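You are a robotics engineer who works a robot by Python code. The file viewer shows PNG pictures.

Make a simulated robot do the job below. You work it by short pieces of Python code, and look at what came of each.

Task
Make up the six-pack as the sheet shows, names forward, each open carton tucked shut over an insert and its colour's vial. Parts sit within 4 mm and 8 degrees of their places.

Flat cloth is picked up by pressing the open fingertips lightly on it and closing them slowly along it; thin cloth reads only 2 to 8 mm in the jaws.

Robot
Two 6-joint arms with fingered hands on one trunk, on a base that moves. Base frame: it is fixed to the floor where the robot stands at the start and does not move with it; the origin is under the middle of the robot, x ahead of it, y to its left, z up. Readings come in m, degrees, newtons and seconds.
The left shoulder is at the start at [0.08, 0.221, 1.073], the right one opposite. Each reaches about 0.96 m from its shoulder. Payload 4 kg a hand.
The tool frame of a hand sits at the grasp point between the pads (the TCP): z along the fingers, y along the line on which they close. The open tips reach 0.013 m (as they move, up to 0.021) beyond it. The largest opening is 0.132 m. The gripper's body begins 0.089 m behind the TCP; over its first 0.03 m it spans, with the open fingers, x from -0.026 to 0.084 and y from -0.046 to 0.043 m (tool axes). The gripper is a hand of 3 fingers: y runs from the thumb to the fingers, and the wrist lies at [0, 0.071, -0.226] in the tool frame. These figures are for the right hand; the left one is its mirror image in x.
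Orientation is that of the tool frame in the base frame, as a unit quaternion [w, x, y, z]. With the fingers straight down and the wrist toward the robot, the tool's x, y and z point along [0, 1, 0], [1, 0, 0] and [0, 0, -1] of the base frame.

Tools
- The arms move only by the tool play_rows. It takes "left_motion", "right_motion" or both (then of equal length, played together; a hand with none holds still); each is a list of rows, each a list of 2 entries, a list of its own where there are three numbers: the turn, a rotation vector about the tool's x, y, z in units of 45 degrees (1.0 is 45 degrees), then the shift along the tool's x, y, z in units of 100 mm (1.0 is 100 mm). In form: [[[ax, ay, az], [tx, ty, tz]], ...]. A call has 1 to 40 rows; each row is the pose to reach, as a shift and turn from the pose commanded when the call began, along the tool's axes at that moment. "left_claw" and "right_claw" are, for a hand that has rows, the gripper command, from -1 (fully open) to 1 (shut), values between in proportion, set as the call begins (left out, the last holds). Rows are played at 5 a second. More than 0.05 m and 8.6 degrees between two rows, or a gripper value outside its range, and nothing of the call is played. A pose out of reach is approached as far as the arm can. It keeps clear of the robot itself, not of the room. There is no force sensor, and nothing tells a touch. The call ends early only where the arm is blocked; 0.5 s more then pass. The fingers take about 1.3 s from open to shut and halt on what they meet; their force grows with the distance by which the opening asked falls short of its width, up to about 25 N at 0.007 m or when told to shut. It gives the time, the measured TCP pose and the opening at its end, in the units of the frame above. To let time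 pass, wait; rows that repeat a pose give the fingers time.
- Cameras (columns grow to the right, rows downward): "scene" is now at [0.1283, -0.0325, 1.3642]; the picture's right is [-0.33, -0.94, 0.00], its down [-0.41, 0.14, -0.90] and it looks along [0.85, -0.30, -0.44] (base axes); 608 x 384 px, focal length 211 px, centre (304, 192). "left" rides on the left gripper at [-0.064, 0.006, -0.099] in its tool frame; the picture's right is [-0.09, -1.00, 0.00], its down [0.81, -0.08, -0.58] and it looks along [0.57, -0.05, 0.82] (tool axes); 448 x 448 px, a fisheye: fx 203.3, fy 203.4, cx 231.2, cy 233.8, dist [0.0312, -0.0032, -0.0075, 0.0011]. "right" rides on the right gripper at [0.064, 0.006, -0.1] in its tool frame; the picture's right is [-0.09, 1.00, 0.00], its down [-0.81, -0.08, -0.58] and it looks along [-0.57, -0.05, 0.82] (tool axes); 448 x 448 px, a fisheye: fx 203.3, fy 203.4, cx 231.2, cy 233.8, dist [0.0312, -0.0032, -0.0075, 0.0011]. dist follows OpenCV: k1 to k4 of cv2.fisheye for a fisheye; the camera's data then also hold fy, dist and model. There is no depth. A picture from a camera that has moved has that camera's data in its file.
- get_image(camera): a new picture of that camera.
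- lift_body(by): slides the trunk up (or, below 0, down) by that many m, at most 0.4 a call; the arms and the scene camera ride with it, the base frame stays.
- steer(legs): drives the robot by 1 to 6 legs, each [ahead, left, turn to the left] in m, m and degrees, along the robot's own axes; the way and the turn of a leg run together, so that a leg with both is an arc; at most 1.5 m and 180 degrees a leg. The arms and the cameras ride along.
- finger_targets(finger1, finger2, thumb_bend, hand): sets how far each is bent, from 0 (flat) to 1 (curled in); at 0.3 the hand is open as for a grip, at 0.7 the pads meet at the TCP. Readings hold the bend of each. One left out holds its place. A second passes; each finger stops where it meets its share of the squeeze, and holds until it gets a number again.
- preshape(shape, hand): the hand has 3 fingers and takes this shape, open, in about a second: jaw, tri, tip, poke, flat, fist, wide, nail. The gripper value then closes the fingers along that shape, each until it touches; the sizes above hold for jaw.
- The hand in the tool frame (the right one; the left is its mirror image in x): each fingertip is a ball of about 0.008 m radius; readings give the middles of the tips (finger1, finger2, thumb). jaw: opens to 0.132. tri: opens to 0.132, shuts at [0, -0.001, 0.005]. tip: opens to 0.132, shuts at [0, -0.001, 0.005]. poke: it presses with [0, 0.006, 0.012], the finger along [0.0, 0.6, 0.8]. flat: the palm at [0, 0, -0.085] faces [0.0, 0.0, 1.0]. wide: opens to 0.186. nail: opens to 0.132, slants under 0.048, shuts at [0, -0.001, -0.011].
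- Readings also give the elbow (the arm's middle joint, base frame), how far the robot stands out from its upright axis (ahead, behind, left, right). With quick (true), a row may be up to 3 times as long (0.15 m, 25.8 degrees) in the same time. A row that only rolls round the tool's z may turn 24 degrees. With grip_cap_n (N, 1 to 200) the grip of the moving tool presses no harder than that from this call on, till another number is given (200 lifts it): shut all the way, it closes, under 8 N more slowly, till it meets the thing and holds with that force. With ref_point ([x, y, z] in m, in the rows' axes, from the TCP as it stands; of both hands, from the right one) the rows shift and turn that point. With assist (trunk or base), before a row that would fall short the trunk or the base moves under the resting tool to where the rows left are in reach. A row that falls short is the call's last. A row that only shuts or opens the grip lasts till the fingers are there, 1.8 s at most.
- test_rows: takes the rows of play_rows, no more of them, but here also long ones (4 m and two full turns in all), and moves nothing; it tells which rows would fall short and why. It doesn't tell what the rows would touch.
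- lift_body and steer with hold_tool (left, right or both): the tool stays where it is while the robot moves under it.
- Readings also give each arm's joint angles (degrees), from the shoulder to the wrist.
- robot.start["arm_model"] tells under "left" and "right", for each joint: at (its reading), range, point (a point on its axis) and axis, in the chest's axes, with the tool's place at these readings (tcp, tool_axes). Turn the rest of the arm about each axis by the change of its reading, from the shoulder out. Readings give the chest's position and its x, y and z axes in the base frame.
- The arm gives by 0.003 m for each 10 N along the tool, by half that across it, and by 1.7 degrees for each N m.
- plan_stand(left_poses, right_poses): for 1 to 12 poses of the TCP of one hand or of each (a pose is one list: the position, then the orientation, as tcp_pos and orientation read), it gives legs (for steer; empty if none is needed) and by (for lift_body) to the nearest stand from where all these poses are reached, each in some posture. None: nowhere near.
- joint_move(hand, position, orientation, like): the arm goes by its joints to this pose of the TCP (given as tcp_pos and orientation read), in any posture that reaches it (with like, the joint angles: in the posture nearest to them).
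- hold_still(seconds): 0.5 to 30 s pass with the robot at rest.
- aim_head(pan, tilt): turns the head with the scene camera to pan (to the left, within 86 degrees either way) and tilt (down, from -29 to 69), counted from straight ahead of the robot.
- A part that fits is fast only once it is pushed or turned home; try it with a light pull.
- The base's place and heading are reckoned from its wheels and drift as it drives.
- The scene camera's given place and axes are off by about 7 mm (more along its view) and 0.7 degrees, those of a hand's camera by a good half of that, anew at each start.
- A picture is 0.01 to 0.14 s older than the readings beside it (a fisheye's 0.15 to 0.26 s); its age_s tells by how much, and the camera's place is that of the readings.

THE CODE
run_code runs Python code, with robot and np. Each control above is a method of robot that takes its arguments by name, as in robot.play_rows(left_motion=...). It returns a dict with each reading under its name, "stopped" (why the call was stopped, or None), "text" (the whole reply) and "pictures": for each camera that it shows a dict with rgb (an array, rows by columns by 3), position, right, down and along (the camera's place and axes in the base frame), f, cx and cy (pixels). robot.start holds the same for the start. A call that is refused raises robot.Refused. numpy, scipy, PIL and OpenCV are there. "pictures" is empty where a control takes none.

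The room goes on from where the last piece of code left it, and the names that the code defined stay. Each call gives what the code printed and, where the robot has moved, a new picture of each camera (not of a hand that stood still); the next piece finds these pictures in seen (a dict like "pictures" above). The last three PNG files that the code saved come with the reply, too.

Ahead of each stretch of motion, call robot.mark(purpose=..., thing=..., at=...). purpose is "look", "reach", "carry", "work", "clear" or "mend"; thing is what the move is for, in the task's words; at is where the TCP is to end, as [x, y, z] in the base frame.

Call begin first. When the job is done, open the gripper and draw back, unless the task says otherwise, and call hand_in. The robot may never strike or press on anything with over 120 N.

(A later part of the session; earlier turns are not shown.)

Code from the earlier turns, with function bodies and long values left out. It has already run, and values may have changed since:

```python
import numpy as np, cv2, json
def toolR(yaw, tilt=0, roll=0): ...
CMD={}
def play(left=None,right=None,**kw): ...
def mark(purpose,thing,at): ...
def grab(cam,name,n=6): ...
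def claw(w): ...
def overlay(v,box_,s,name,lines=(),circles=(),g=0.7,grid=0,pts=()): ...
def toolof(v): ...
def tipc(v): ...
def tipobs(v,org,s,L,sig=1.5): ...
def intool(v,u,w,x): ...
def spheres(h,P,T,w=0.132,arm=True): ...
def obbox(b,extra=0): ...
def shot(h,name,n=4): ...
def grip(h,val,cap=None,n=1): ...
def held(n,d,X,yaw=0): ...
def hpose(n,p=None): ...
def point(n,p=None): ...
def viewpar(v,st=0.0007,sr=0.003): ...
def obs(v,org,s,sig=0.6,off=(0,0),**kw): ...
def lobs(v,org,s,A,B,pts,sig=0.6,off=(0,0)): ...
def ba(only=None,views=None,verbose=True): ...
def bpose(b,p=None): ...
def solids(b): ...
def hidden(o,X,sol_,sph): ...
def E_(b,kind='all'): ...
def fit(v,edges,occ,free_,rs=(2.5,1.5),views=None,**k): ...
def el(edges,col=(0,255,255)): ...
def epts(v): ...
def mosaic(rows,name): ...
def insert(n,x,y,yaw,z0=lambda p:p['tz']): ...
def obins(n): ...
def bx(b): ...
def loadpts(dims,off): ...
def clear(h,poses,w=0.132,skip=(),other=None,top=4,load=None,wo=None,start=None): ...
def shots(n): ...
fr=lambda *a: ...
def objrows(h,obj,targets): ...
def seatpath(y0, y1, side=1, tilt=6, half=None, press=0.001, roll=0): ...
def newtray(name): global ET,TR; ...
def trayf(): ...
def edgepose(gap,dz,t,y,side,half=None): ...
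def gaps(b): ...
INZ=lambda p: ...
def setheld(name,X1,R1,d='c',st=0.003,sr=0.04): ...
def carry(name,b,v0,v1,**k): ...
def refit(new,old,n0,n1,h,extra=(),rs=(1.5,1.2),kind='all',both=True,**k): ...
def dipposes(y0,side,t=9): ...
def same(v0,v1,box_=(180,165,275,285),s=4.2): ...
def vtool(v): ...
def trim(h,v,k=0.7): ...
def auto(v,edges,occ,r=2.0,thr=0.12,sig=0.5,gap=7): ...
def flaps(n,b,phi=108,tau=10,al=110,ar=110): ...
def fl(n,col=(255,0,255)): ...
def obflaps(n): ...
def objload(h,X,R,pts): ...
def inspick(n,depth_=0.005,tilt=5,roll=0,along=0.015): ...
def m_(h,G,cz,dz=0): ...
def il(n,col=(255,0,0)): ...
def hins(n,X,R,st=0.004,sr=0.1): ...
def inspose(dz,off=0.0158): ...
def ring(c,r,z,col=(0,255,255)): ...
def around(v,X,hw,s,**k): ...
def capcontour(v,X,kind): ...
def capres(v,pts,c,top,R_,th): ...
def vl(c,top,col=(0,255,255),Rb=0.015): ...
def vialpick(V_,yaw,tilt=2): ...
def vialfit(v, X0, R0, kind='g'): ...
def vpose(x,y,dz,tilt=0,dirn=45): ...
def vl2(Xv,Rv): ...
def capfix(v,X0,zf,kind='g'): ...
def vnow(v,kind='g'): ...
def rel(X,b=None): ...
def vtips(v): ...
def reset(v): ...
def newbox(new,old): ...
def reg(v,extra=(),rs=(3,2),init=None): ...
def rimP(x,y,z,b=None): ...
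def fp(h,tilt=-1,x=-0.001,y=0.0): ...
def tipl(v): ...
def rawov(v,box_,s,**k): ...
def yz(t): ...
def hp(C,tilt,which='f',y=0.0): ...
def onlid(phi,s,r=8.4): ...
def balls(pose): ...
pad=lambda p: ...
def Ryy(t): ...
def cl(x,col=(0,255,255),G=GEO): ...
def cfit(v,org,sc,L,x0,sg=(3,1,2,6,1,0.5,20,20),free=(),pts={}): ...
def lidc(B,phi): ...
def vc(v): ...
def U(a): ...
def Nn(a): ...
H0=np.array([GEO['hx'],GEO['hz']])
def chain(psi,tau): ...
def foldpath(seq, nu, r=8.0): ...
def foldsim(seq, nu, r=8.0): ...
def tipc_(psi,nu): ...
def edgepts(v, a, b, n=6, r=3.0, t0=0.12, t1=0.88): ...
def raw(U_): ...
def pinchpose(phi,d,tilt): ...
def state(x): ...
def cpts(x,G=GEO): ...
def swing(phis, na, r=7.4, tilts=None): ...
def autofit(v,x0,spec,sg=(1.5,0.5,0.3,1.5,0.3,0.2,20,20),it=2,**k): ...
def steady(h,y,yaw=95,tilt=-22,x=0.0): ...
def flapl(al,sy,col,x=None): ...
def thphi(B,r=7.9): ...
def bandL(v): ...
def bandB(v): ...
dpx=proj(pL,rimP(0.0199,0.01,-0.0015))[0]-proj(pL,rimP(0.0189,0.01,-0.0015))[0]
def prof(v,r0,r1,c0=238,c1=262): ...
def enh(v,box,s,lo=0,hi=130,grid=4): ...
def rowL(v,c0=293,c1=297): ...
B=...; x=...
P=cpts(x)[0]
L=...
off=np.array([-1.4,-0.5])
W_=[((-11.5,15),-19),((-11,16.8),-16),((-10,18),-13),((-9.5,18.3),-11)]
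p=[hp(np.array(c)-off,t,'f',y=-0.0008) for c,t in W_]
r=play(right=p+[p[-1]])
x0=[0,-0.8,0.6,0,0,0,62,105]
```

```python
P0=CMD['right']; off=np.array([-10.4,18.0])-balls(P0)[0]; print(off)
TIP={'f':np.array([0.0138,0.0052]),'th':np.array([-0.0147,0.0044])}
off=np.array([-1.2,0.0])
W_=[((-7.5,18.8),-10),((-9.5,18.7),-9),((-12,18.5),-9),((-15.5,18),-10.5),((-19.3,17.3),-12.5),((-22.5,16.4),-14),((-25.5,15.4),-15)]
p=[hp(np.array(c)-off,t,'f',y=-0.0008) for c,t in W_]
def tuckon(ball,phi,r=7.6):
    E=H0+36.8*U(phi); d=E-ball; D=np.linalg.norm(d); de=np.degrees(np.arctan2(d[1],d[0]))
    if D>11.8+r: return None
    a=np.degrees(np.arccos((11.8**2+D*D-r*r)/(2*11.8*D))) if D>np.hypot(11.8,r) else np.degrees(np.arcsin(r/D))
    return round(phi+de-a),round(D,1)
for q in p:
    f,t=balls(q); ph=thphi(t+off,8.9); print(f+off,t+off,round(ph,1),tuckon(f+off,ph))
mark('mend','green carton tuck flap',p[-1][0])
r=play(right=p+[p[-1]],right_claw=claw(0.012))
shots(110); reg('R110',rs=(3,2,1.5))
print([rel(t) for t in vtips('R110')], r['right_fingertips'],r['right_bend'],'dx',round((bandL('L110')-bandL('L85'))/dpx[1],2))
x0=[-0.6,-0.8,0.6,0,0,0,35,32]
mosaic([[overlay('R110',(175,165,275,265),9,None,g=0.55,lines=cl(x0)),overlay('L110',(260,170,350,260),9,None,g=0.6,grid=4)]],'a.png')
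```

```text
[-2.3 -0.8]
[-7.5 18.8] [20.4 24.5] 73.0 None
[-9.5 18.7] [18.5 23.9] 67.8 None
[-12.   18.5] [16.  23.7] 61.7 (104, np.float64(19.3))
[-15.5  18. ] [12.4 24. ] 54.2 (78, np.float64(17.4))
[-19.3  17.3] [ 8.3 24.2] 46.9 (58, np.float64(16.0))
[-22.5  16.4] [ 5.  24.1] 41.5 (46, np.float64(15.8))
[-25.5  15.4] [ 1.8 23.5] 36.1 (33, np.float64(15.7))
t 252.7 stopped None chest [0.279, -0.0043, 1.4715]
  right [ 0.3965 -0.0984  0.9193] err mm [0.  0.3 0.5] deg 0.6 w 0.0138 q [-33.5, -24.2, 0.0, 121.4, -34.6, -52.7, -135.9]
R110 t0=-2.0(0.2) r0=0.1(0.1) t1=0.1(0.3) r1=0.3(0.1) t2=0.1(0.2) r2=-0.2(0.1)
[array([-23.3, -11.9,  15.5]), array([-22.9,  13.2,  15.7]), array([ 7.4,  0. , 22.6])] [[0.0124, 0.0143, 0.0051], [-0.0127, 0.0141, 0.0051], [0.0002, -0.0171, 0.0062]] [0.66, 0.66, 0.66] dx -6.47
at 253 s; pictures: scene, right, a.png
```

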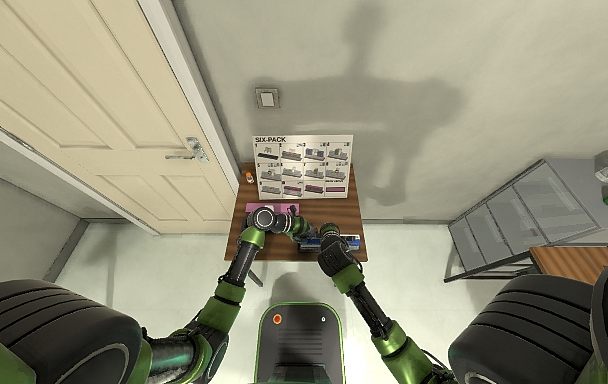

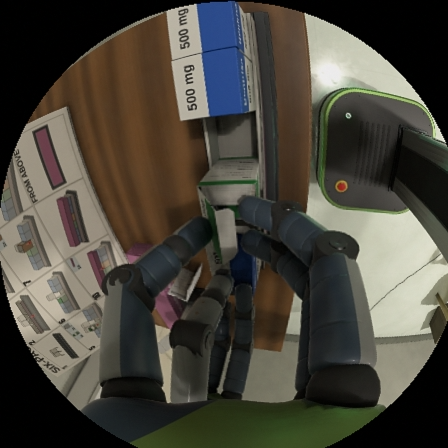

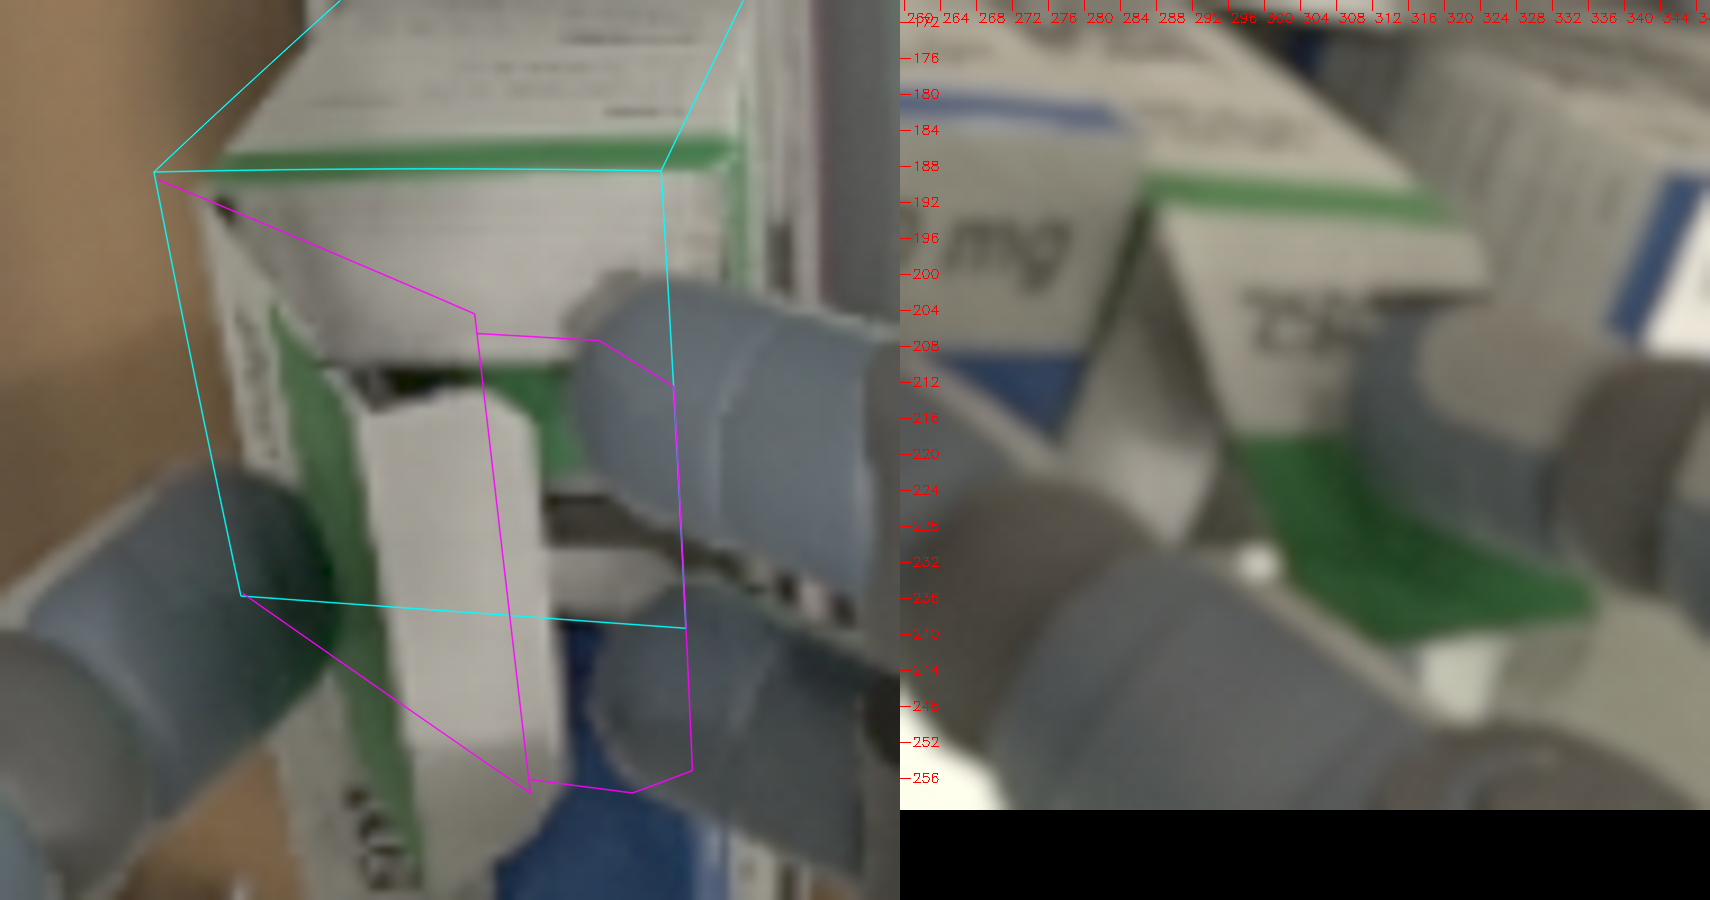

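```python
off=np.array([-1.3,-0.2])
W_=[((-20,16),-16),((-15,15.7),-19),((-10.5,14.5),-22),((-7,13.5),-24),((-6.5,11.3),-25),((-6.5,9.3),-25)]
p=[hp(np.array(c)-off,t,'f',y=-0.0008) for c,t in W_]
for q in p:
    f,t=balls(q); ph=thphi(t+off,8.9); print(f+off,t+off,round(ph,1))
mark('mend','green carton side flaps',p[-1][0])
r=play(right=p+[p[-1]])
shots(111); reg('R111',rs=(3,2,1.5))
print([rel(t) for t in vtips('R111')], r['right_fingertips'],r['right_bend'],'dx',round((bandL('L111')-bandL('L85'))/dpx[1],2))
x0=[0,-0.8,0.6,0,0,0,56,104]
mosaic([[overlay('R111',(195,165,295,265),9,None,g=0.55,lines=cl(x0)),overlay('L111',(260,170,350,260),9,None,g=0.6,grid=4)]],'a.png')
```

```text
[-20.  16.] [ 7.2 24.6] 45.7
[-15.   15.7] [11.7 25.7] 55.2
[-10.5  14.5] [15.6 25.9] 63.3
[-7.  13.5] [18.7 25.8] 70.0
[-6.5 11.3] [19.  24.1] 69.2
[-6.5  9.3] [19.  22.1] 67.2
t 254.3 stopped None chest [0.2784, -0.0042, 1.4715]
  right [ 0.4107 -0.0991  0.9159] err mm [-3.2 -0.4  1.1] deg 0.4 w 0.012 q [-35.9, -26.4, 0.0, 118.1, -50.2, -44.1, -121.8]
R111 t0=-0.7(0.2) r0=0.1(0.1) t1=1.0(0.2) r1=0.1(0.1) t2=-0.2(0.2) r2=-0.4(0.1)
[array([ -7. , -13.5,   9. ]), array([-6.7, 11.5, 10.2]), array([19.2, -1.2, 24.2])] [[0.0123, 0.0147, 0.0061], [-0.0127, 0.0141, 0.0051], [-0.0002, -0.0154, 0.0034]] [0.66, 0.67, 0.66] dx 0.5
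at 255 s; pictures: scene, right, a.png
```

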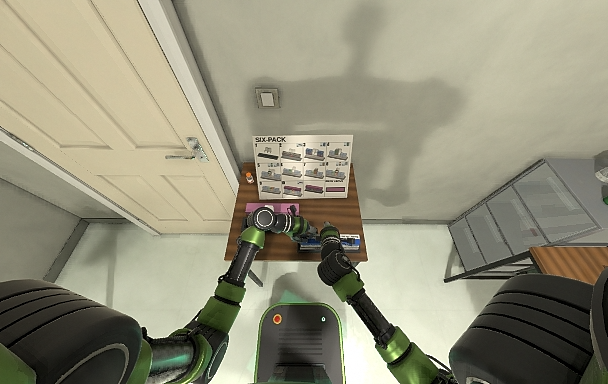

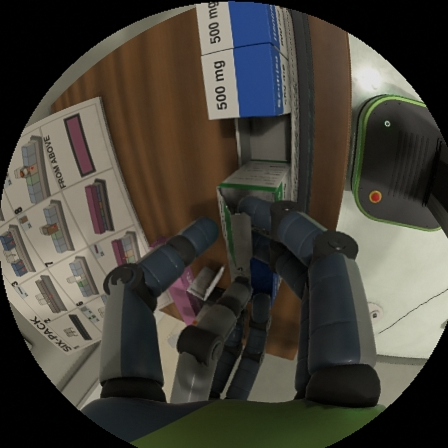

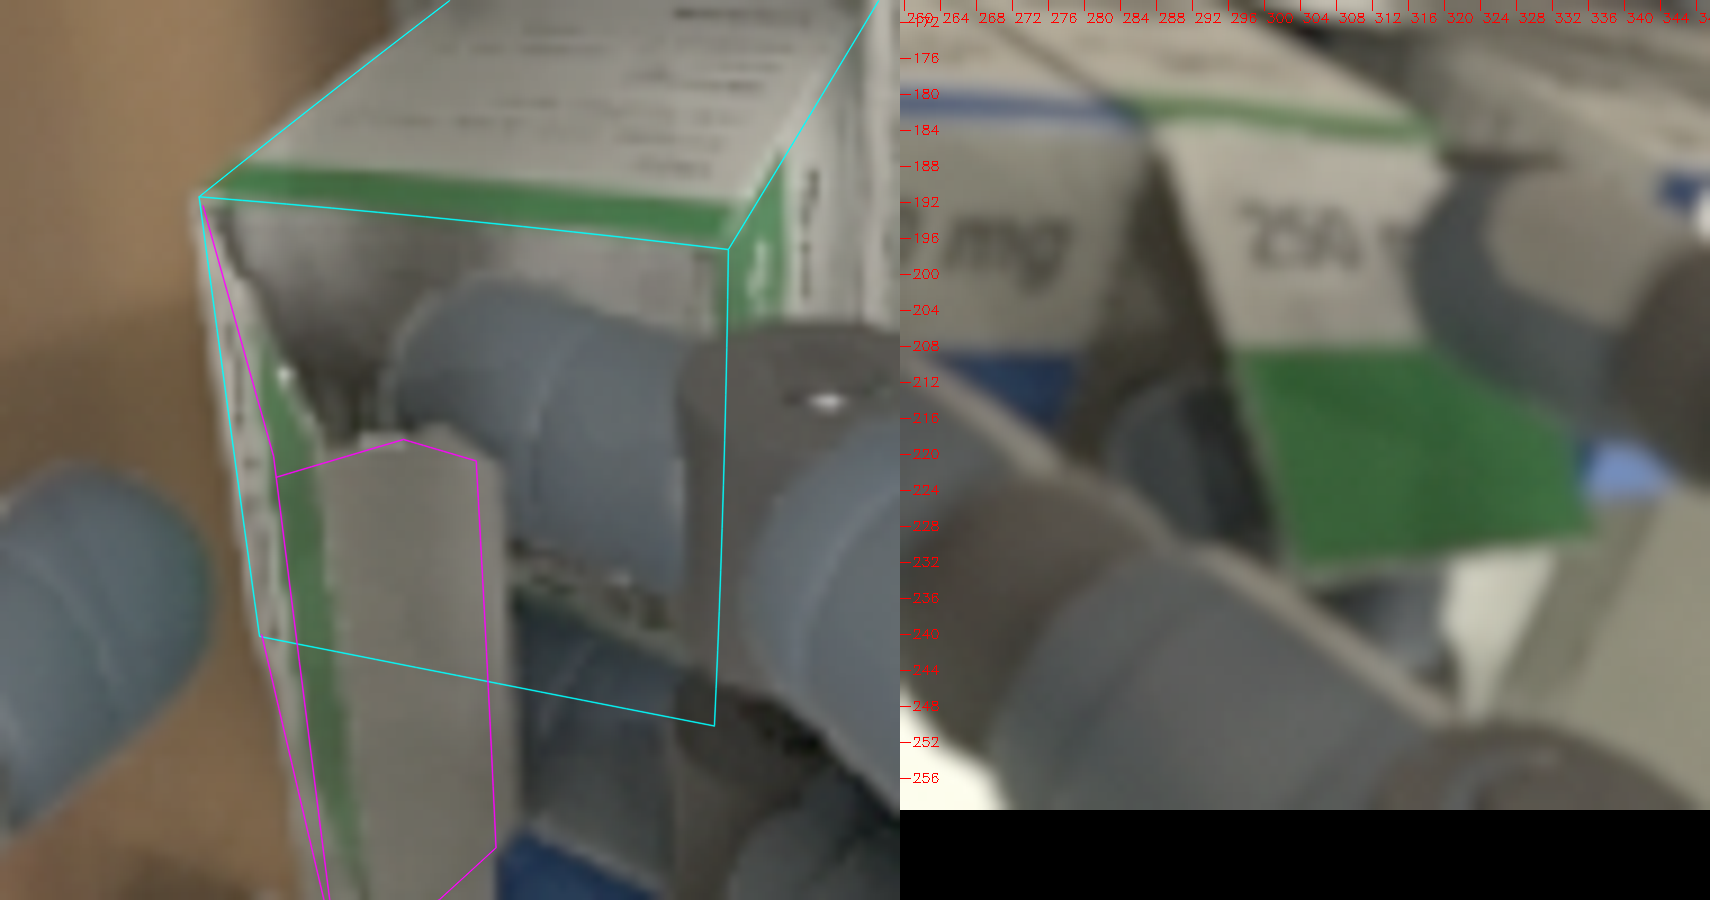

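```python
TIP={'f':np.array([0.0124,0.0052]),'th':np.array([-0.0134,0.0042])}
off=np.array([-0.3,0.2])
W_=[((-6.8,9.7),-23.5),((-9.3,9.6),-21.5),((-12,9.9),-20),((-14.5,10.6),-18.5),((-17,11.4),-17.5),((-19.5,12),-17)]
p=[hp(np.array(c)-off,t,'f',y=-0.0002) for c,t in W_]
for q in p:
    f,t=balls(q); ph=thphi(t+off,8.9); print(f+off,t+off,round(ph,1),tuckon(f+off,ph))
mark('mend','green carton tuck flap',p[-1][0])
r=play(right=p+[p[-1]],right_claw=claw(0.0085))
shots(112); reg('R112',rs=(3,2,1.5))
print([rel(t) for t in vtips('R112')], r['right_fingertips'],r['right_bend'],'dx',round((bandL('L112')-bandL('L85'))/dpx[1],2))
x0=[0,-0.8,0.6,0,0,0,36,55]
mosaic([[overlay('R112',(180,165,280,265),9,None,g=0.55,lines=cl(x0)),overlay('L112',(260,170,350,260),9,None,g=0.6,grid=4)]],'a.png')
```

```text
[-6.8  9.7] [16.5 20.9] 59.0 None
[-9.3  9.6] [14.3 20. ] 51.7 None
[-12.    9.9] [11.9 19.7] 45.5 (98, np.float64(17.3))
[-14.5  10.6] [ 9.6 19.7] 40.7 (79, np.float64(14.6))
[-17.   11.4] [ 7.3 20.1] 37.5 (62, np.float64(12.9))
[-19.5  12. ] [ 4.9 20.5] 34.6 (45, np.float64(12.0))
t 256.5 stopped None chest [0.2788, -0.0042, 1.4715]
  right [ 0.3981 -0.0986  0.9174] err mm [-1.9 -0.5  2.2] deg 0.7 w 0.0104 q [-34.3, -24.8, 0.0, 120.4, -38.1, -50.5, -132.6]
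R112 t0=-0.5(0.3) r0=0.0(0.1) t1=0.7(0.3) r1=0.0(0.1) t2=0.8(0.2) r2=0.5(0.1)
[array([-19.5, -11.4,  12.7]), array([-19.8,  12.8,  11.9]), array([ 5.2, -0.3, 21.4])] [[0.0117, 0.011, 0.0048], [-0.0125, 0.012, 0.0056], [0.0, -0.0149, 0.0037]] [0.68, 0.68, 0.66] dx -6.58
at 257 s; pictures: scene, right, a.png
```

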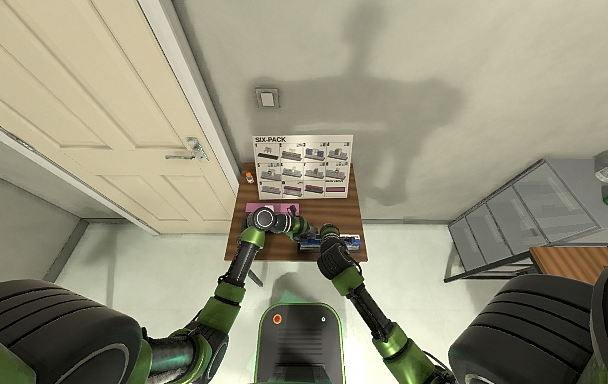

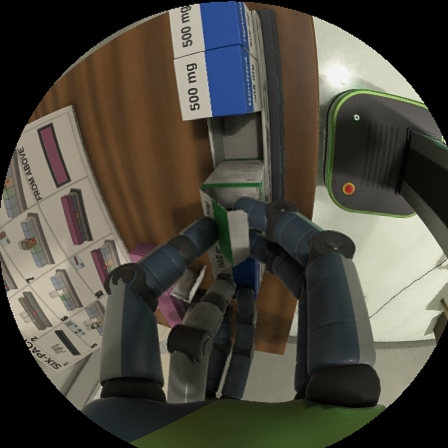

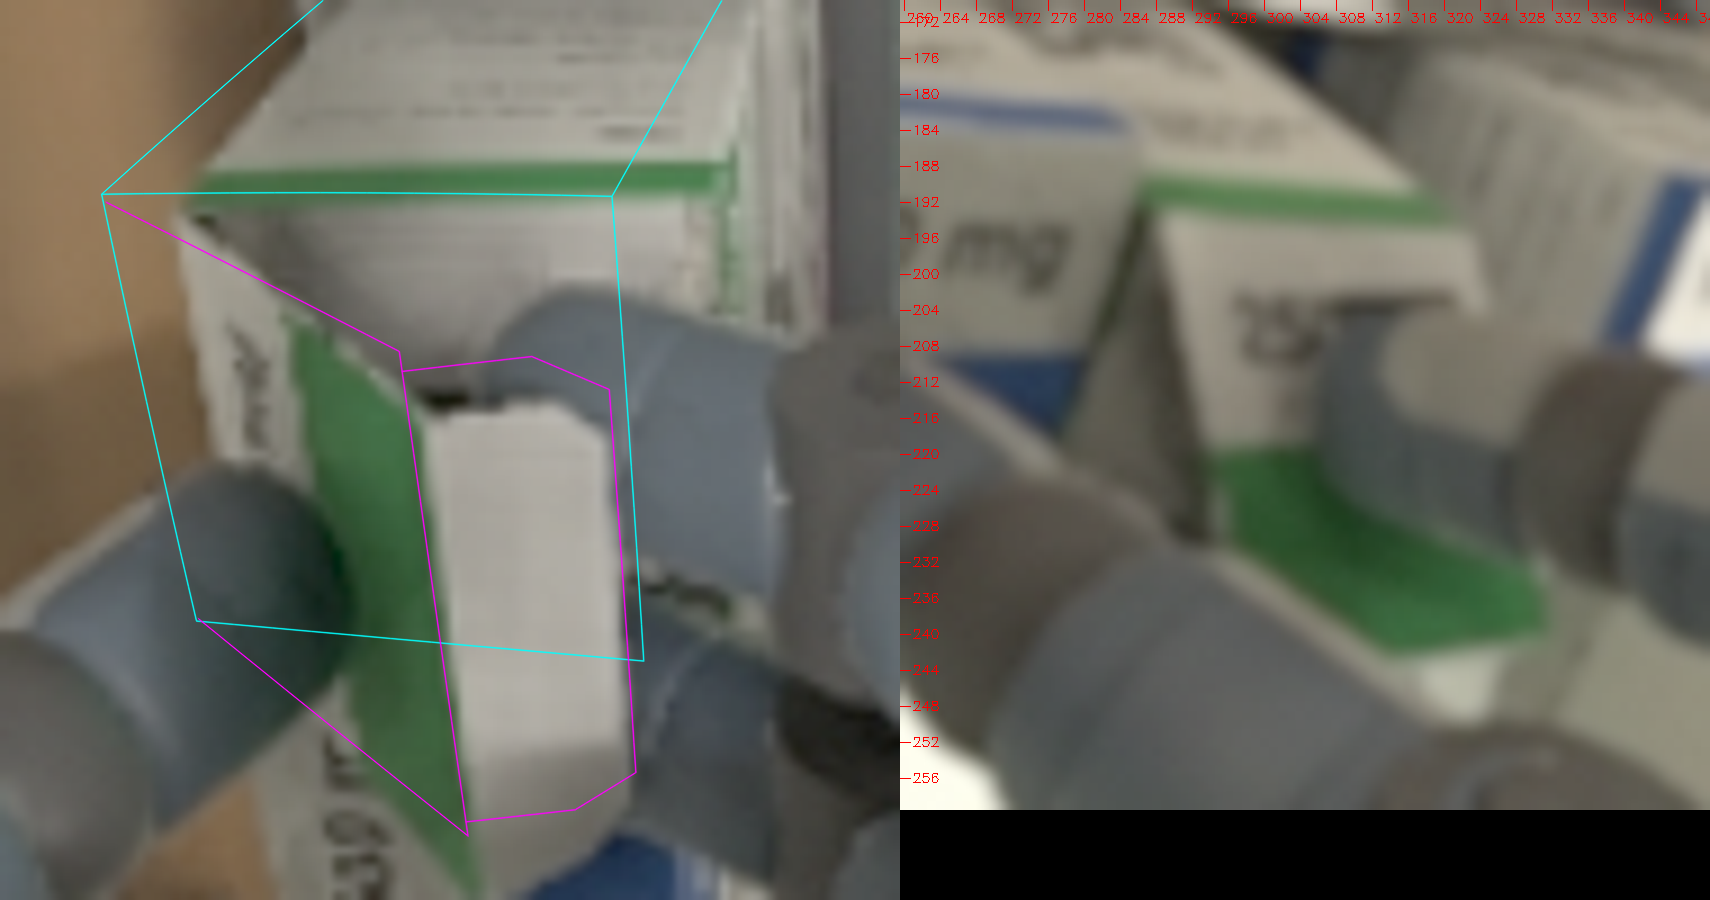

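```python
x,B=cfit('R112',(180,165),9,{'BRT-FRT':[(220,208),(450,199),(680,192)],'FRT-FRB':[(733,165)],'FRT-FLT':[(718,230),(722,300)],'eL-eR':[(420,430),(448,630),(484,870)],'hR-eR':[(200,238),(290,315),(400,405)],'hR-hL':[(181,250),(210,440)],'tL-tR':[(607,460),(620,620),(632,780)]},[-6,0,1.7,-5,0,0,48,80],sg=(3,1,0.7,1.5,1,0.5,20,20))
P=cpts(x)[0]; print({k:rel(P[k]) for k in('eR','tR','hR','FRT')},thphi(B[2][[0,2]],8.9))
print(H0+36.8*U(x[6]), H0+36.8*U(x[6])+11.8*U(x[6]-x[7]))
L=[]
for al,col in((0,(255,0,0)),(15,(255,255,0)),(30,(0,255,0))): L+=flapl(al,-1,col,x)+flapl(al,1,col,x)
reg('L112',init='L108')
mosaic([[overlay('R112',(180,165,280,275),8,None,g=0.55,lines=cl(x)+L),overlay('L112',(260,170,350,260),9,None,g=0.5,lines=cl(x)+L)]],'a.png')
```

```text
dx=-7.1(0.3) dy=-1.0(0.3) dz=2.2(0.6) pitch=-5.8(1.1) yaw=0.0(0.4) roll=-0.1(0.4) phi=50.4(1.0) tau=93.0(1.9) {'FRT-FRB': [1.1], 'hR-hL': [-0.0, 1.0]}
balls in carton frame [[-11.2, -10.5, 11.7], [-11.7, 13.7, 10.9], [14.1, 0.7, 17.9]]
{'eR': array([-15. , -19.4,  30.2]), 'tR': array([-22.9, -15.4,  21.4]), 'hR': array([ 11.2, -19.6,   4.4]), 'FRT': array([-26. , -19.9,   0.3])} 46.67320852370856
[-4.9474 28.663 ] [-13.6392  20.6823]
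L112 t0=-1.4(0.3) r0=0.4(0.1) t1=-0.0(0.3) r1=-0.0(0.1) t2=1.0(0.3) r2=0.0(0.1)
at 257 s; pictures: a.png
```

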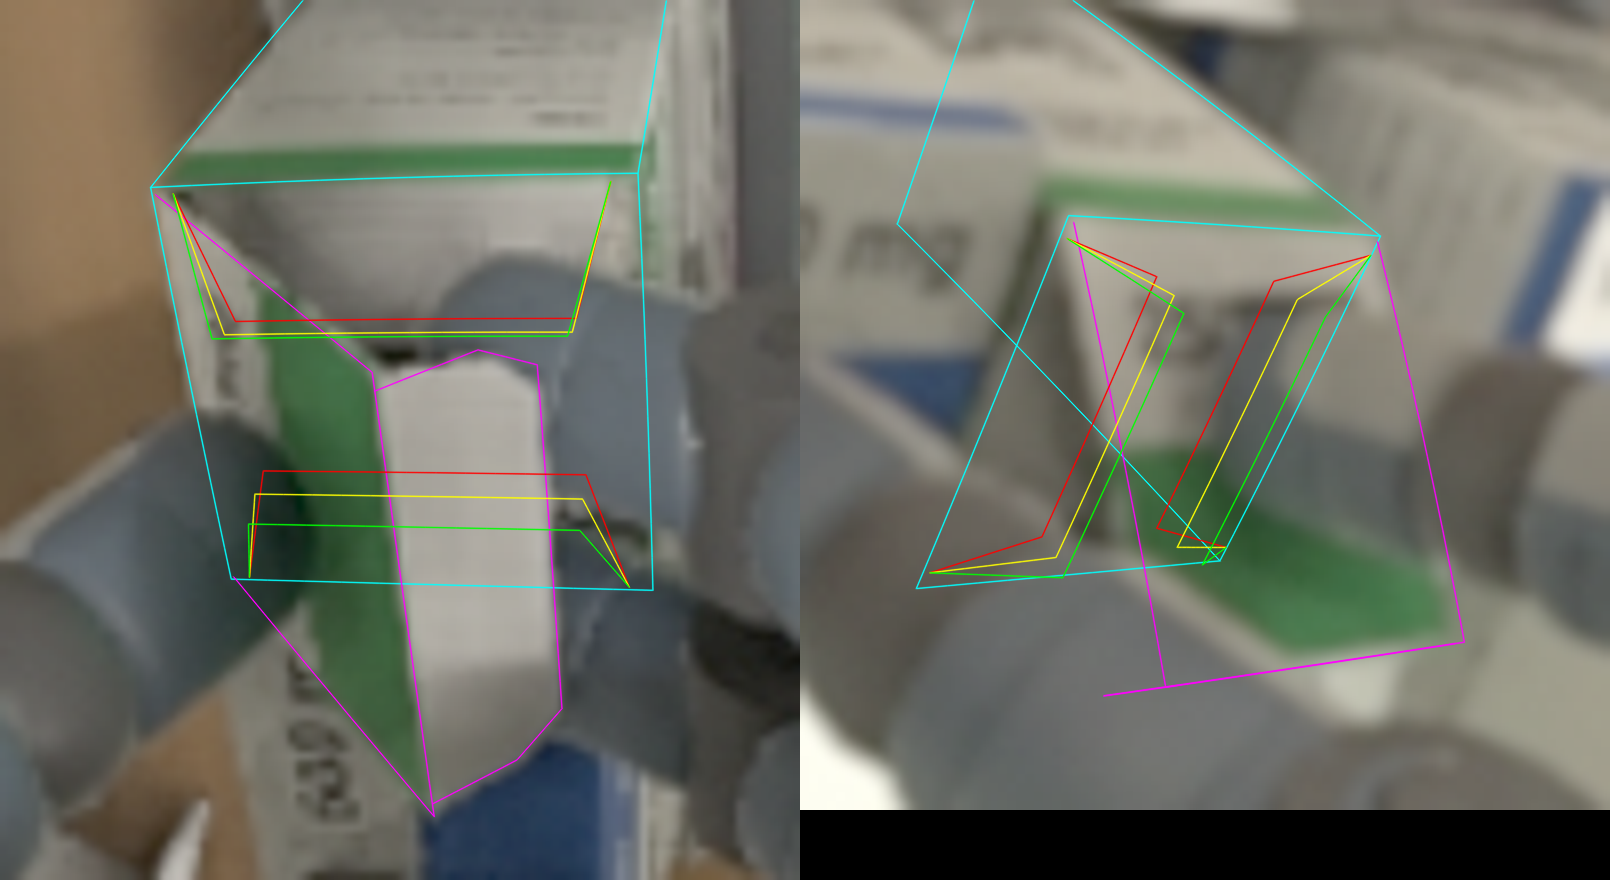

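```python
def rot2(a): a=np.radians(a); return np.array([[np.cos(a),np.sin(a)],[-np.sin(a),np.cos(a)]])  # clockwise (x back, z up): pitch back
def toU(c,x): return rot2(x[3])@np.array(c)+[x[0],x[2]]
def toC(u,x): return rot2(-x[3])@(np.array(u)-[x[0],x[2]])
xl=x.copy(); print(toC([-19.65,12.3],xl),toC([5.2,21.4],xl))
def ik2(tip):
    d=np.array(tip)-H0; R=min(np.linalg.norm(d),48.59); tau=np.degrees(np.arccos((R*R-36.8**2-11.8**2)/(2*36.8*11.8))); return chain(np.degrees(np.arctan2(d[1],-d[0])),tau)[0],tau
TIP={'f':np.array([0.0122,0.0052]),'th':np.array([-0.0134,0.0042])}
off=np.array([-0.5,0.3]); p=[]
from scipy.optimize import brentq
for c in((-13,10.3),(-15.3,9.7),(-17.6,10.2),(-20,11),(-22.3,11.5)):
    best=None
    for t in np.arange(-17,-34,-0.5):
        tip=np.array(c)+rot2(t+17)@[-2.2,9.4]; ph,ta=ik2(tip)
        q=hp(toU(c,xl)-off,t,'f',y=-0.0007); th=toC(balls(q)[1]+off,xl); e=thphi(th,8.6)-ph
        if best is None or abs(e+1.5)<best[0]: best=(abs(e+1.5),t,ph,ta,th,q,e)
    print(c,best[1],np.round(best[2:4]),np.round(best[4],1),round(best[6],1)); p.append(best[5])
clear('right',p,w=0.009,skip=('table',))
```

```text
[-11.4566  11.3409] [14.1856 17.8837]
(-13, 10.3) -25.0 [46. 84.] [10.8 19.6] -1.7
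(-15.3, 9.7) -28.0 [41. 72.] [ 8.  20.3] -1.3
(-17.6, 10.2) -27.0 [38. 59.] [ 5.9 20.4] -1.7
(-20, 11) -24.5 [35. 41.] [ 4.  20.1] -1.6
(-22.3, 11.5) -20.0 [30. 20.] [ 2.3 18.8] -1.7
right rows 5 step 0.003 8.0 margin 27 dq 8 | s3c 3mm r1 f; s2 5mm r1 f; OTHER 21mm r3 th/th; s1b 39mm r1 f
at 257 s; pictures: none, as the robot has not moved
```

```python
mark('mend','green carton tuck flap',p[-1][0])
r=play(right=p+[p[-1]])
shots(113); reg('R113',rs=(3,2,1.5))
print([rel(t) for t in vtips('R113')], r['right_fingertips'],r['right_bend'],'dx',round((bandL('L113')-bandL('L85'))/dpx[1],2))
x0=[-1,-0.8,0.6,0,0,0,28,30]
mosaic([[overlay('R113',(170,165,270,265),9,None,g=0.55,lines=cl(x0)),overlay('L113',(260,170,350,260),9,None,g=0.6,grid=4)]],'a.png')
```

```text
t 258.4 stopped None chest [0.2784, -0.0044, 1.4715]
  right [ 0.3877 -0.0979  0.9155] err mm [-0.8  0.7  0.6] deg 0.5 w 0.0099 q [-37.7, -27.5, 0.0, 120.8, -44.8, -49.1, -125.4]
R113 t0=-0.8(0.2) r0=-0.0(0.1) t1=-0.4(0.3) r1=0.2(0.1) t2=0.9(0.2) r2=-0.3(0.1)
[array([-28.7, -11.1,  12.1]), array([-29.3,  13.1,  11.2]), array([-6.7,  0.7, 21.9])] [[0.0117, 0.011, 0.0048], [-0.0125, 0.012, 0.0056], [-0.0002, -0.013, 0.0033]] [0.68, 0.68, 0.67] dx -6.16
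at 258 s; pictures: scene, right, a.png
```

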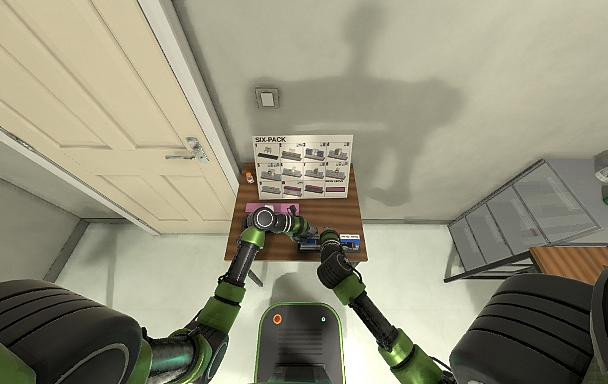

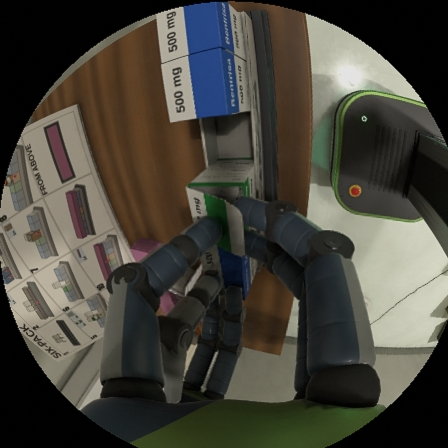

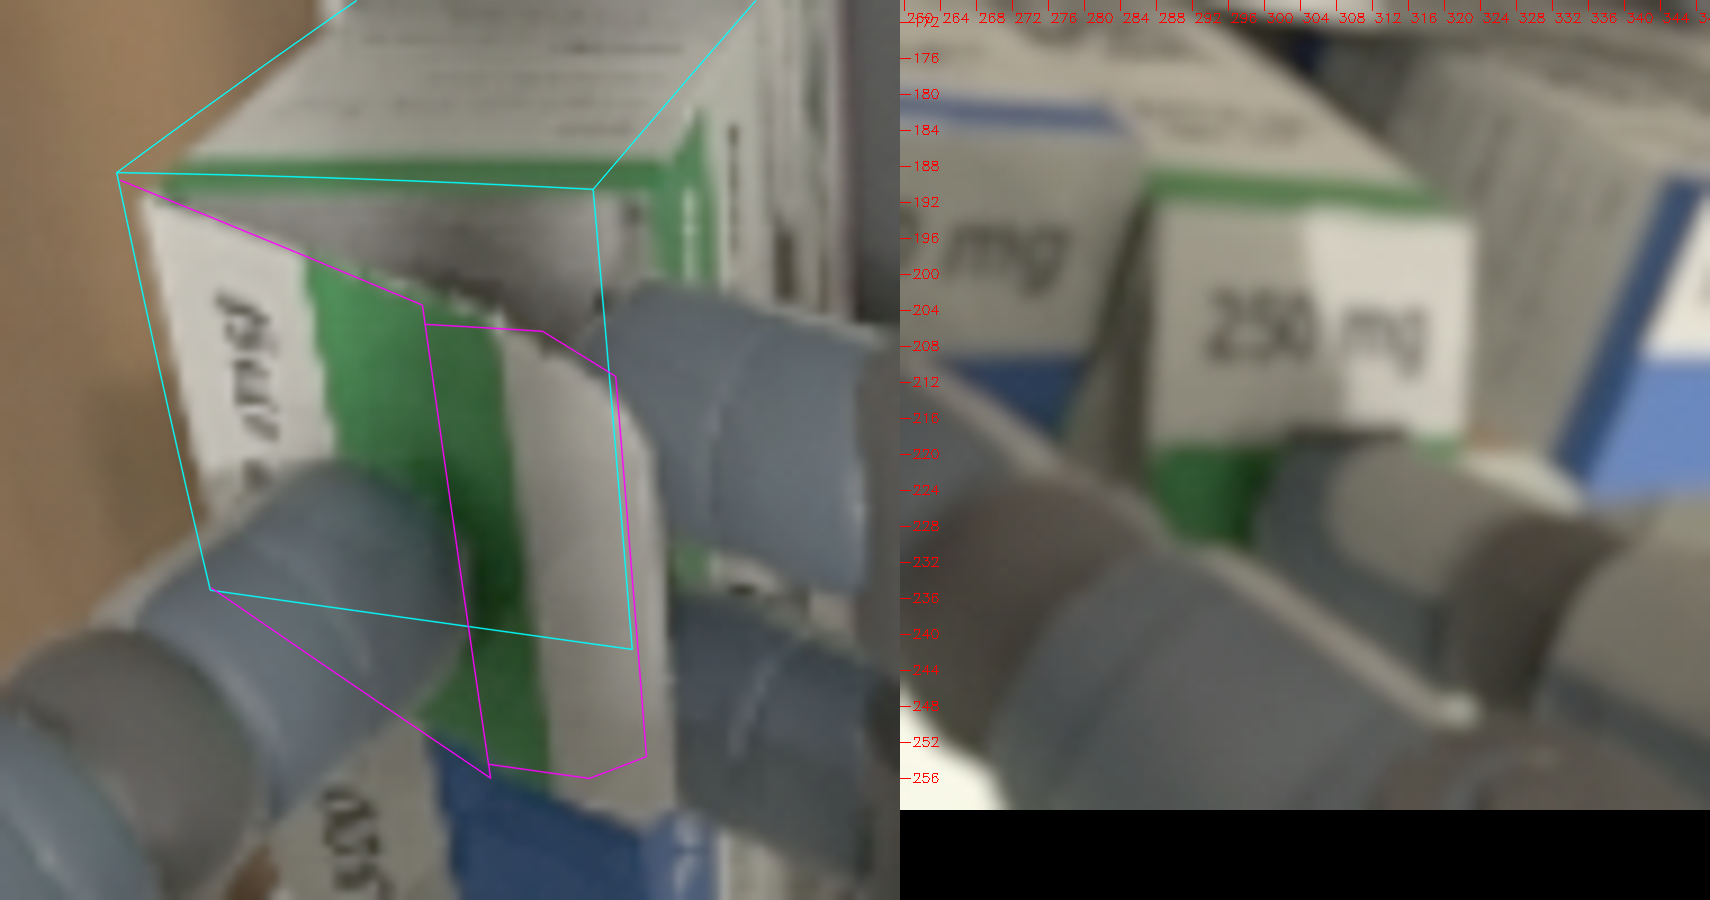

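```python
P,T=CMD['right']
p=[(P+[-0.0005,0,0],T),(P+[-0.0012,0,0.0003],toolR(180,-18)),(P+[-0.0018,0,0.0008],toolR(180,-16))]
r=play(right=p+[p[-1]],right_claw=claw(0.026))
shots(114); reg('R114',rs=(3,2,1.5))
print([rel(t) for t in vtips('R114')], r['right_fingertips'],r['right_bend'],'dx',round((bandL('L114')-bandL('L85'))/dpx[1],2))
x0=[-0.5,-0.8,0.6,0,0,0,34,40]
mosaic([[overlay('R114',(165,165,265,265),9,None,g=0.55,lines=cl(x0)),overlay('L114',(260,170,350,260),9,None,g=0.6,grid=4)]],'a.png')
```

```text
t 260.4 stopped None chest [0.2785, -0.0039, 1.4715]
  right [ 0.3839 -0.0975  0.9161] err mm [-2.8  1.1  0.4] deg 0.4 w 0.0272 q [-35.8, -26.1, 0.0, 121.7, -38.1, -52.0, -131.9]
R114 t0=-1.3(0.2) r0=0.0(0.1) t1=0.4(0.3) r1=0.2(0.1) t2=1.2(0.2) r2=-0.3(0.1)
[array([-41.5, -11.3,  11.1]), array([-40.9,  12.9,  10.7]), array([-0.6,  0.7, 23.6])] [[0.012, 0.0207, 0.0044], [-0.0122, 0.0204, 0.005], [-0.0002, -0.022, 0.0039]] [0.62, 0.63, 0.62] dx 0.34
at 260 s; pictures: scene, right, a.png
```

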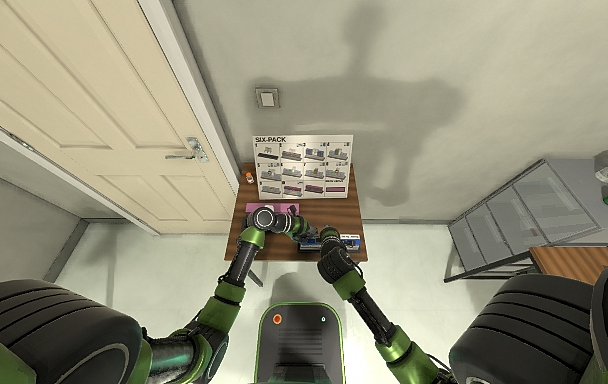

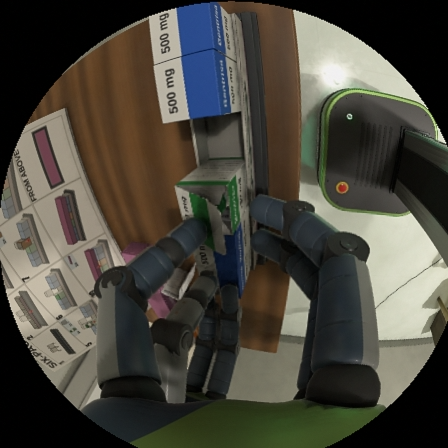

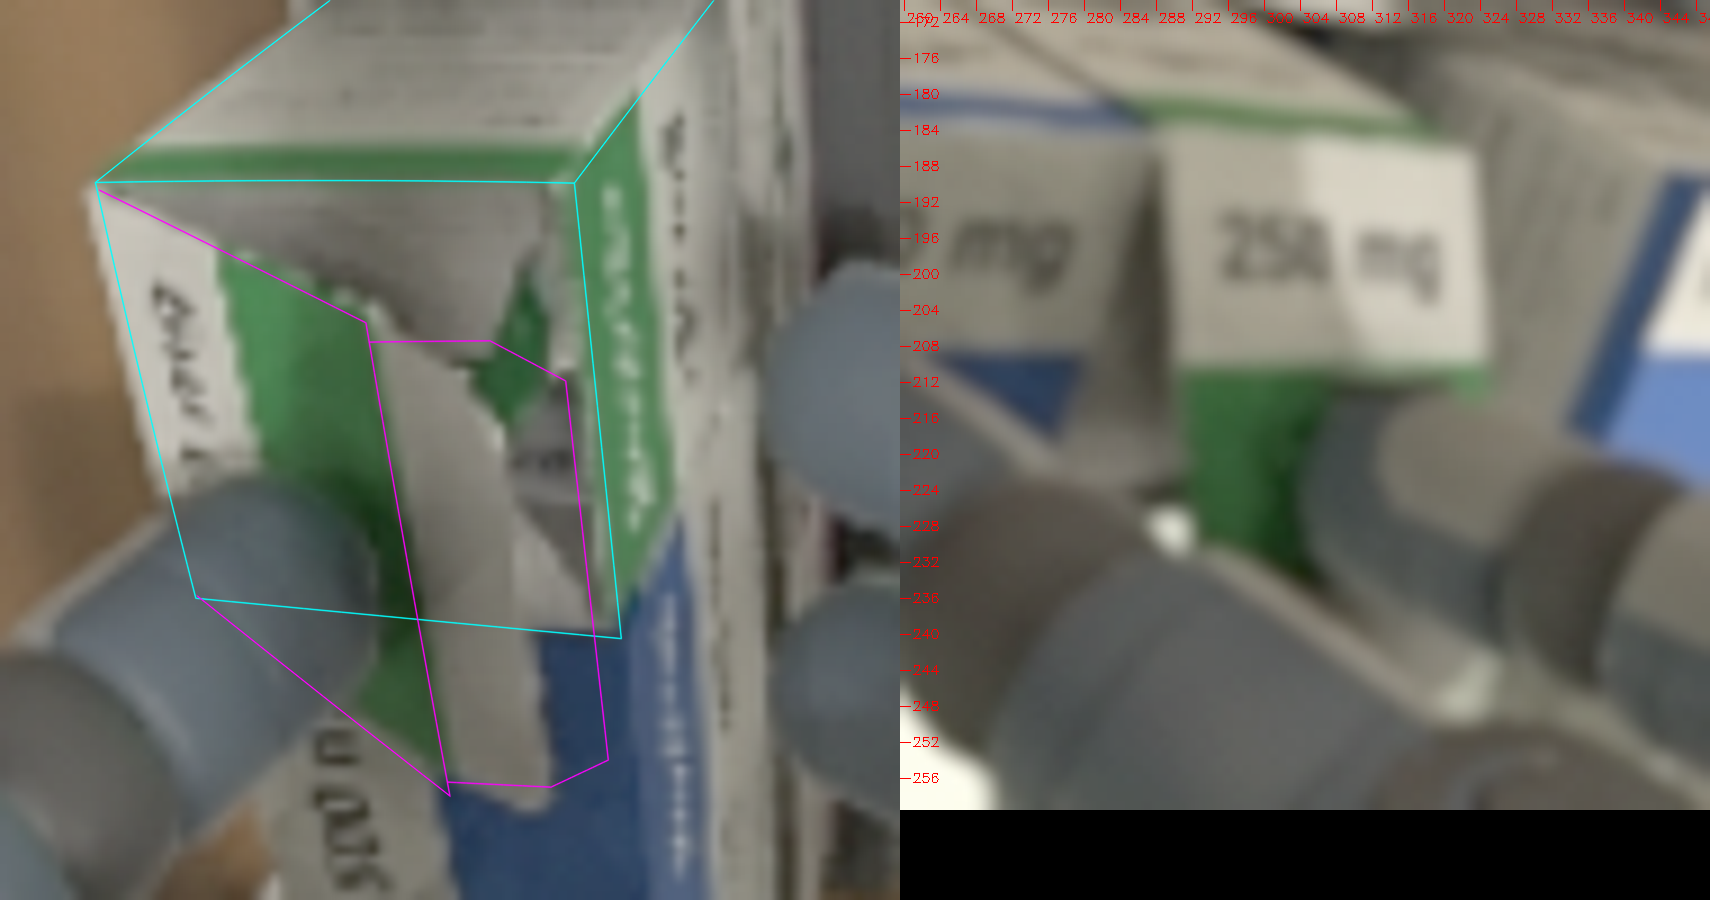

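```python
x3,B3=cfit('R113',(170,165),9,{'BRT-FRT':[(200,202),(430,197),(630,192)],'FRT-FRB':[(680,150),(698,115)],'FRT-FLT':[(655,220),(660,270)],'eL-eR':[(501,350),(525,560),(552,780)],'hR-eR':[(170,212),(310,258),(470,310)],'hR-hL':[(147,240),(190,450)],'tL-tR':[(656,470),(668,620),(676,780)]},[-6,0,1.7,-5,0,0,30,20],sg=(3,1,0.7,1.5,1,0.5,20,20))
x,B=cfit('R114',(165,165),9,{'BRT-FRT':[(140,183),(350,180),(540,179)],'FRT-FRB':[(595,140),(635,100)],'FRT-FLT':[(578,240),(598,420),(617,600)],'eL-eR':[(373,340),(412,560),(452,770)],'hR-eR':[(110,197),(218,252),(350,307)],'hR-hL':[(90,220),(140,430)],'tL-tR':[(504,440),(530,620),(552,770)]},[0,0,0,0,0,0,33,5],sg=(3,1,0.7,1.5,1,0.5,20,20),pts={'mR':(465,365),'tR':(502,428)})
reg('L114',init='L112')
mosaic([[overlay('R113',(170,165,270,265),8,None,g=0.55,lines=cl(x3)),overlay('R114',(165,165,265,265),8,None,g=0.55,lines=cl(x))]],'a.png')
mosaic([[overlay('L114',(260,170,350,270),9,None,g=0.5,lines=cl(x))]],'b.png')
```

```text
dx=-5.1(0.4) dy=-0.4(0.4) dz=2.4(0.7) pitch=-5.9(0.8) yaw=-0.1(0.4) roll=0.4(0.5) phi=29.8(0.8) tau=-0.2(1.8) {}
balls in carton frame [[-22.4, -10.8, 12.2], [-23.2, 13.4, 11.1], [0.4, 1.2, 19.6]]
dx=-0.1(0.3) dy=-0.8(0.3) dz=0.7(0.7) pitch=-1.3(0.9) yaw=0.3(0.3) roll=0.4(0.4) phi=33.6(0.8) tau=1.3(1.5) {'mR': [-1.5, 0.3]}
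balls in carton frame [[-41.2, -10.4, 11.4], [-40.6, 13.8, 10.8], [-0.0, 1.7, 22.9]]
L114 t0=-1.9(0.2) r0=0.3(0.1) t1=-0.4(0.3) r1=0.1(0.1) t2=0.6(0.3) r2=-0.1(0.1)
at 260 s; pictures: a.png, b.png
```

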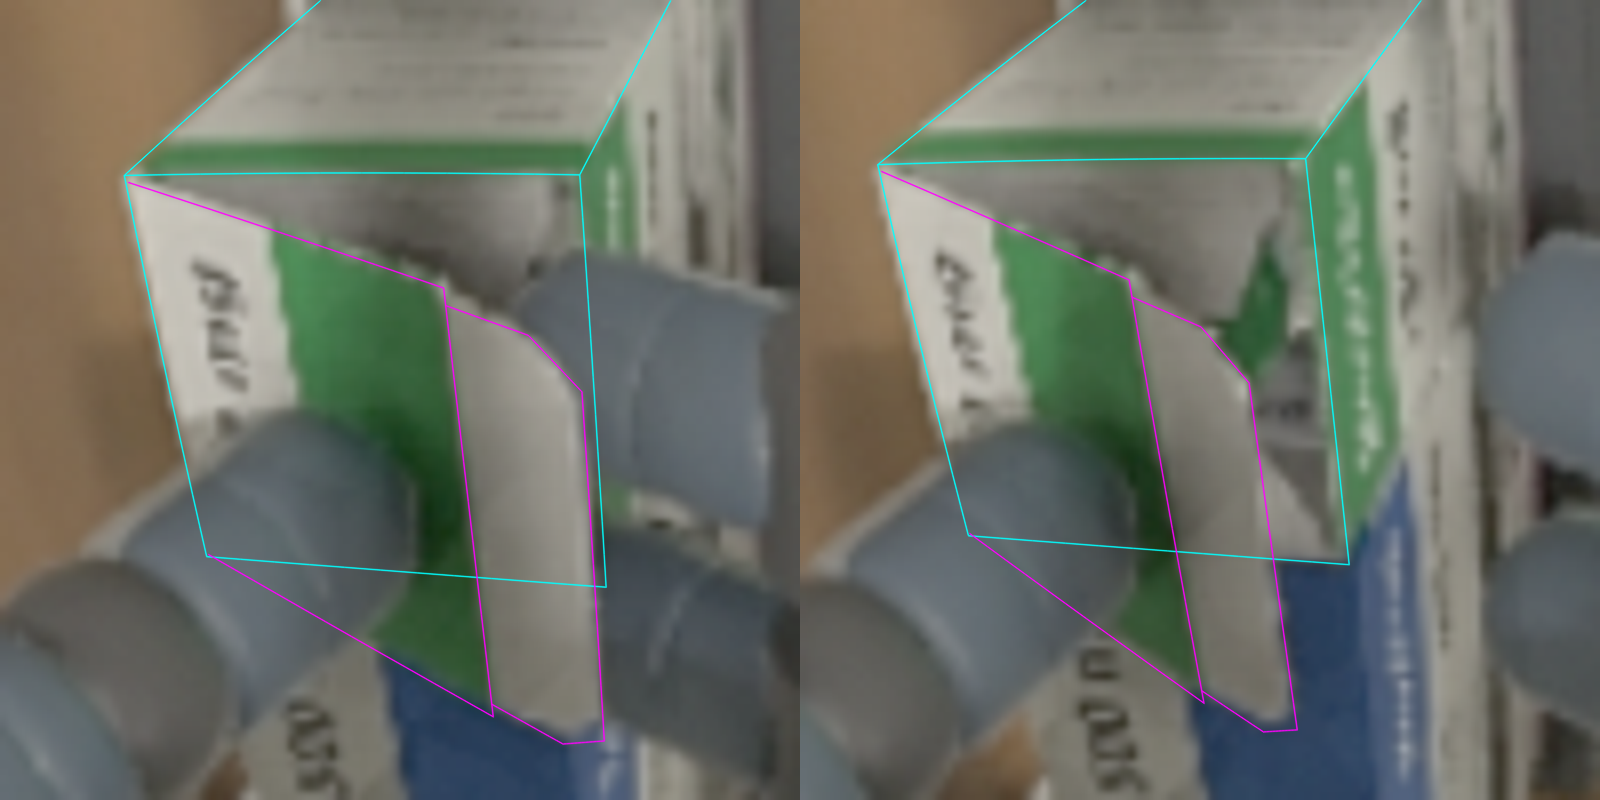

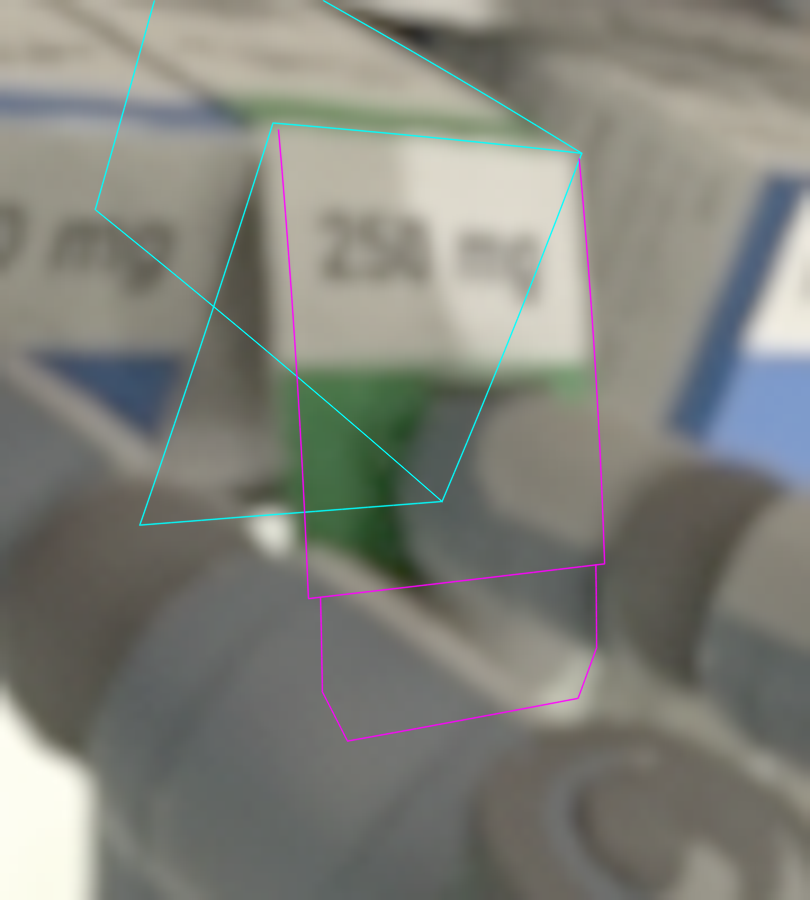

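```python
TIP={'f':np.array([0.0208,0.0050]),'th':np.array([-0.0218,0.0040])}
off=np.array([-0.6,23.3])-balls(CMD['right'])[1]; print(off)
off=np.array([-0.9,0.5])
W_=[((0.5,20),-10),((2,16.8),-4),((3.5,14),1.5),((5.5,12),6),((7.5,11.6),7)]
p=[hp(np.array(c)-off,t,'th',y=-0.0012) for c,t in W_]
for q in p:
    f,t=balls(q); ph=thphi(t+off,8.9); print(f+off,t+off,round(ph,1),'tip',np.round(H0+48.6*U(ph),1),round(np.linalg.norm(H0+48.6*U(ph)-f-off),1))
clear('right',p,w=0.026,skip=('table',))
```

```text
[-0.6  0.2]
[-41.3  11.6] [ 0.5 20. ] 28.1 tip [-24.4  23.2] 20.5
[-40.4  12.8] [ 2.  16.8] 22.6 tip [-26.4  19. ] 15.3
[-39.1  14.1] [ 3.5 14. ] 16.4 tip [-28.1  14. ] 11.0
[-37.   15.5] [ 5.5 12. ] 11.4 tip [-29.1   9.9] 9.6
[-34.9  15.8] [ 7.5 11.6] 11.4 tip [-29.1   9.9] 8.2
right rows 5 step 0.002 6.0 margin 16 dq 7 | s3c 2mm r4 th; s2 15mm r4 f; OTHER 24mm r0 th/th; s1b 43mm r4 f
at 260 s; pictures: none, as the robot has not moved
```

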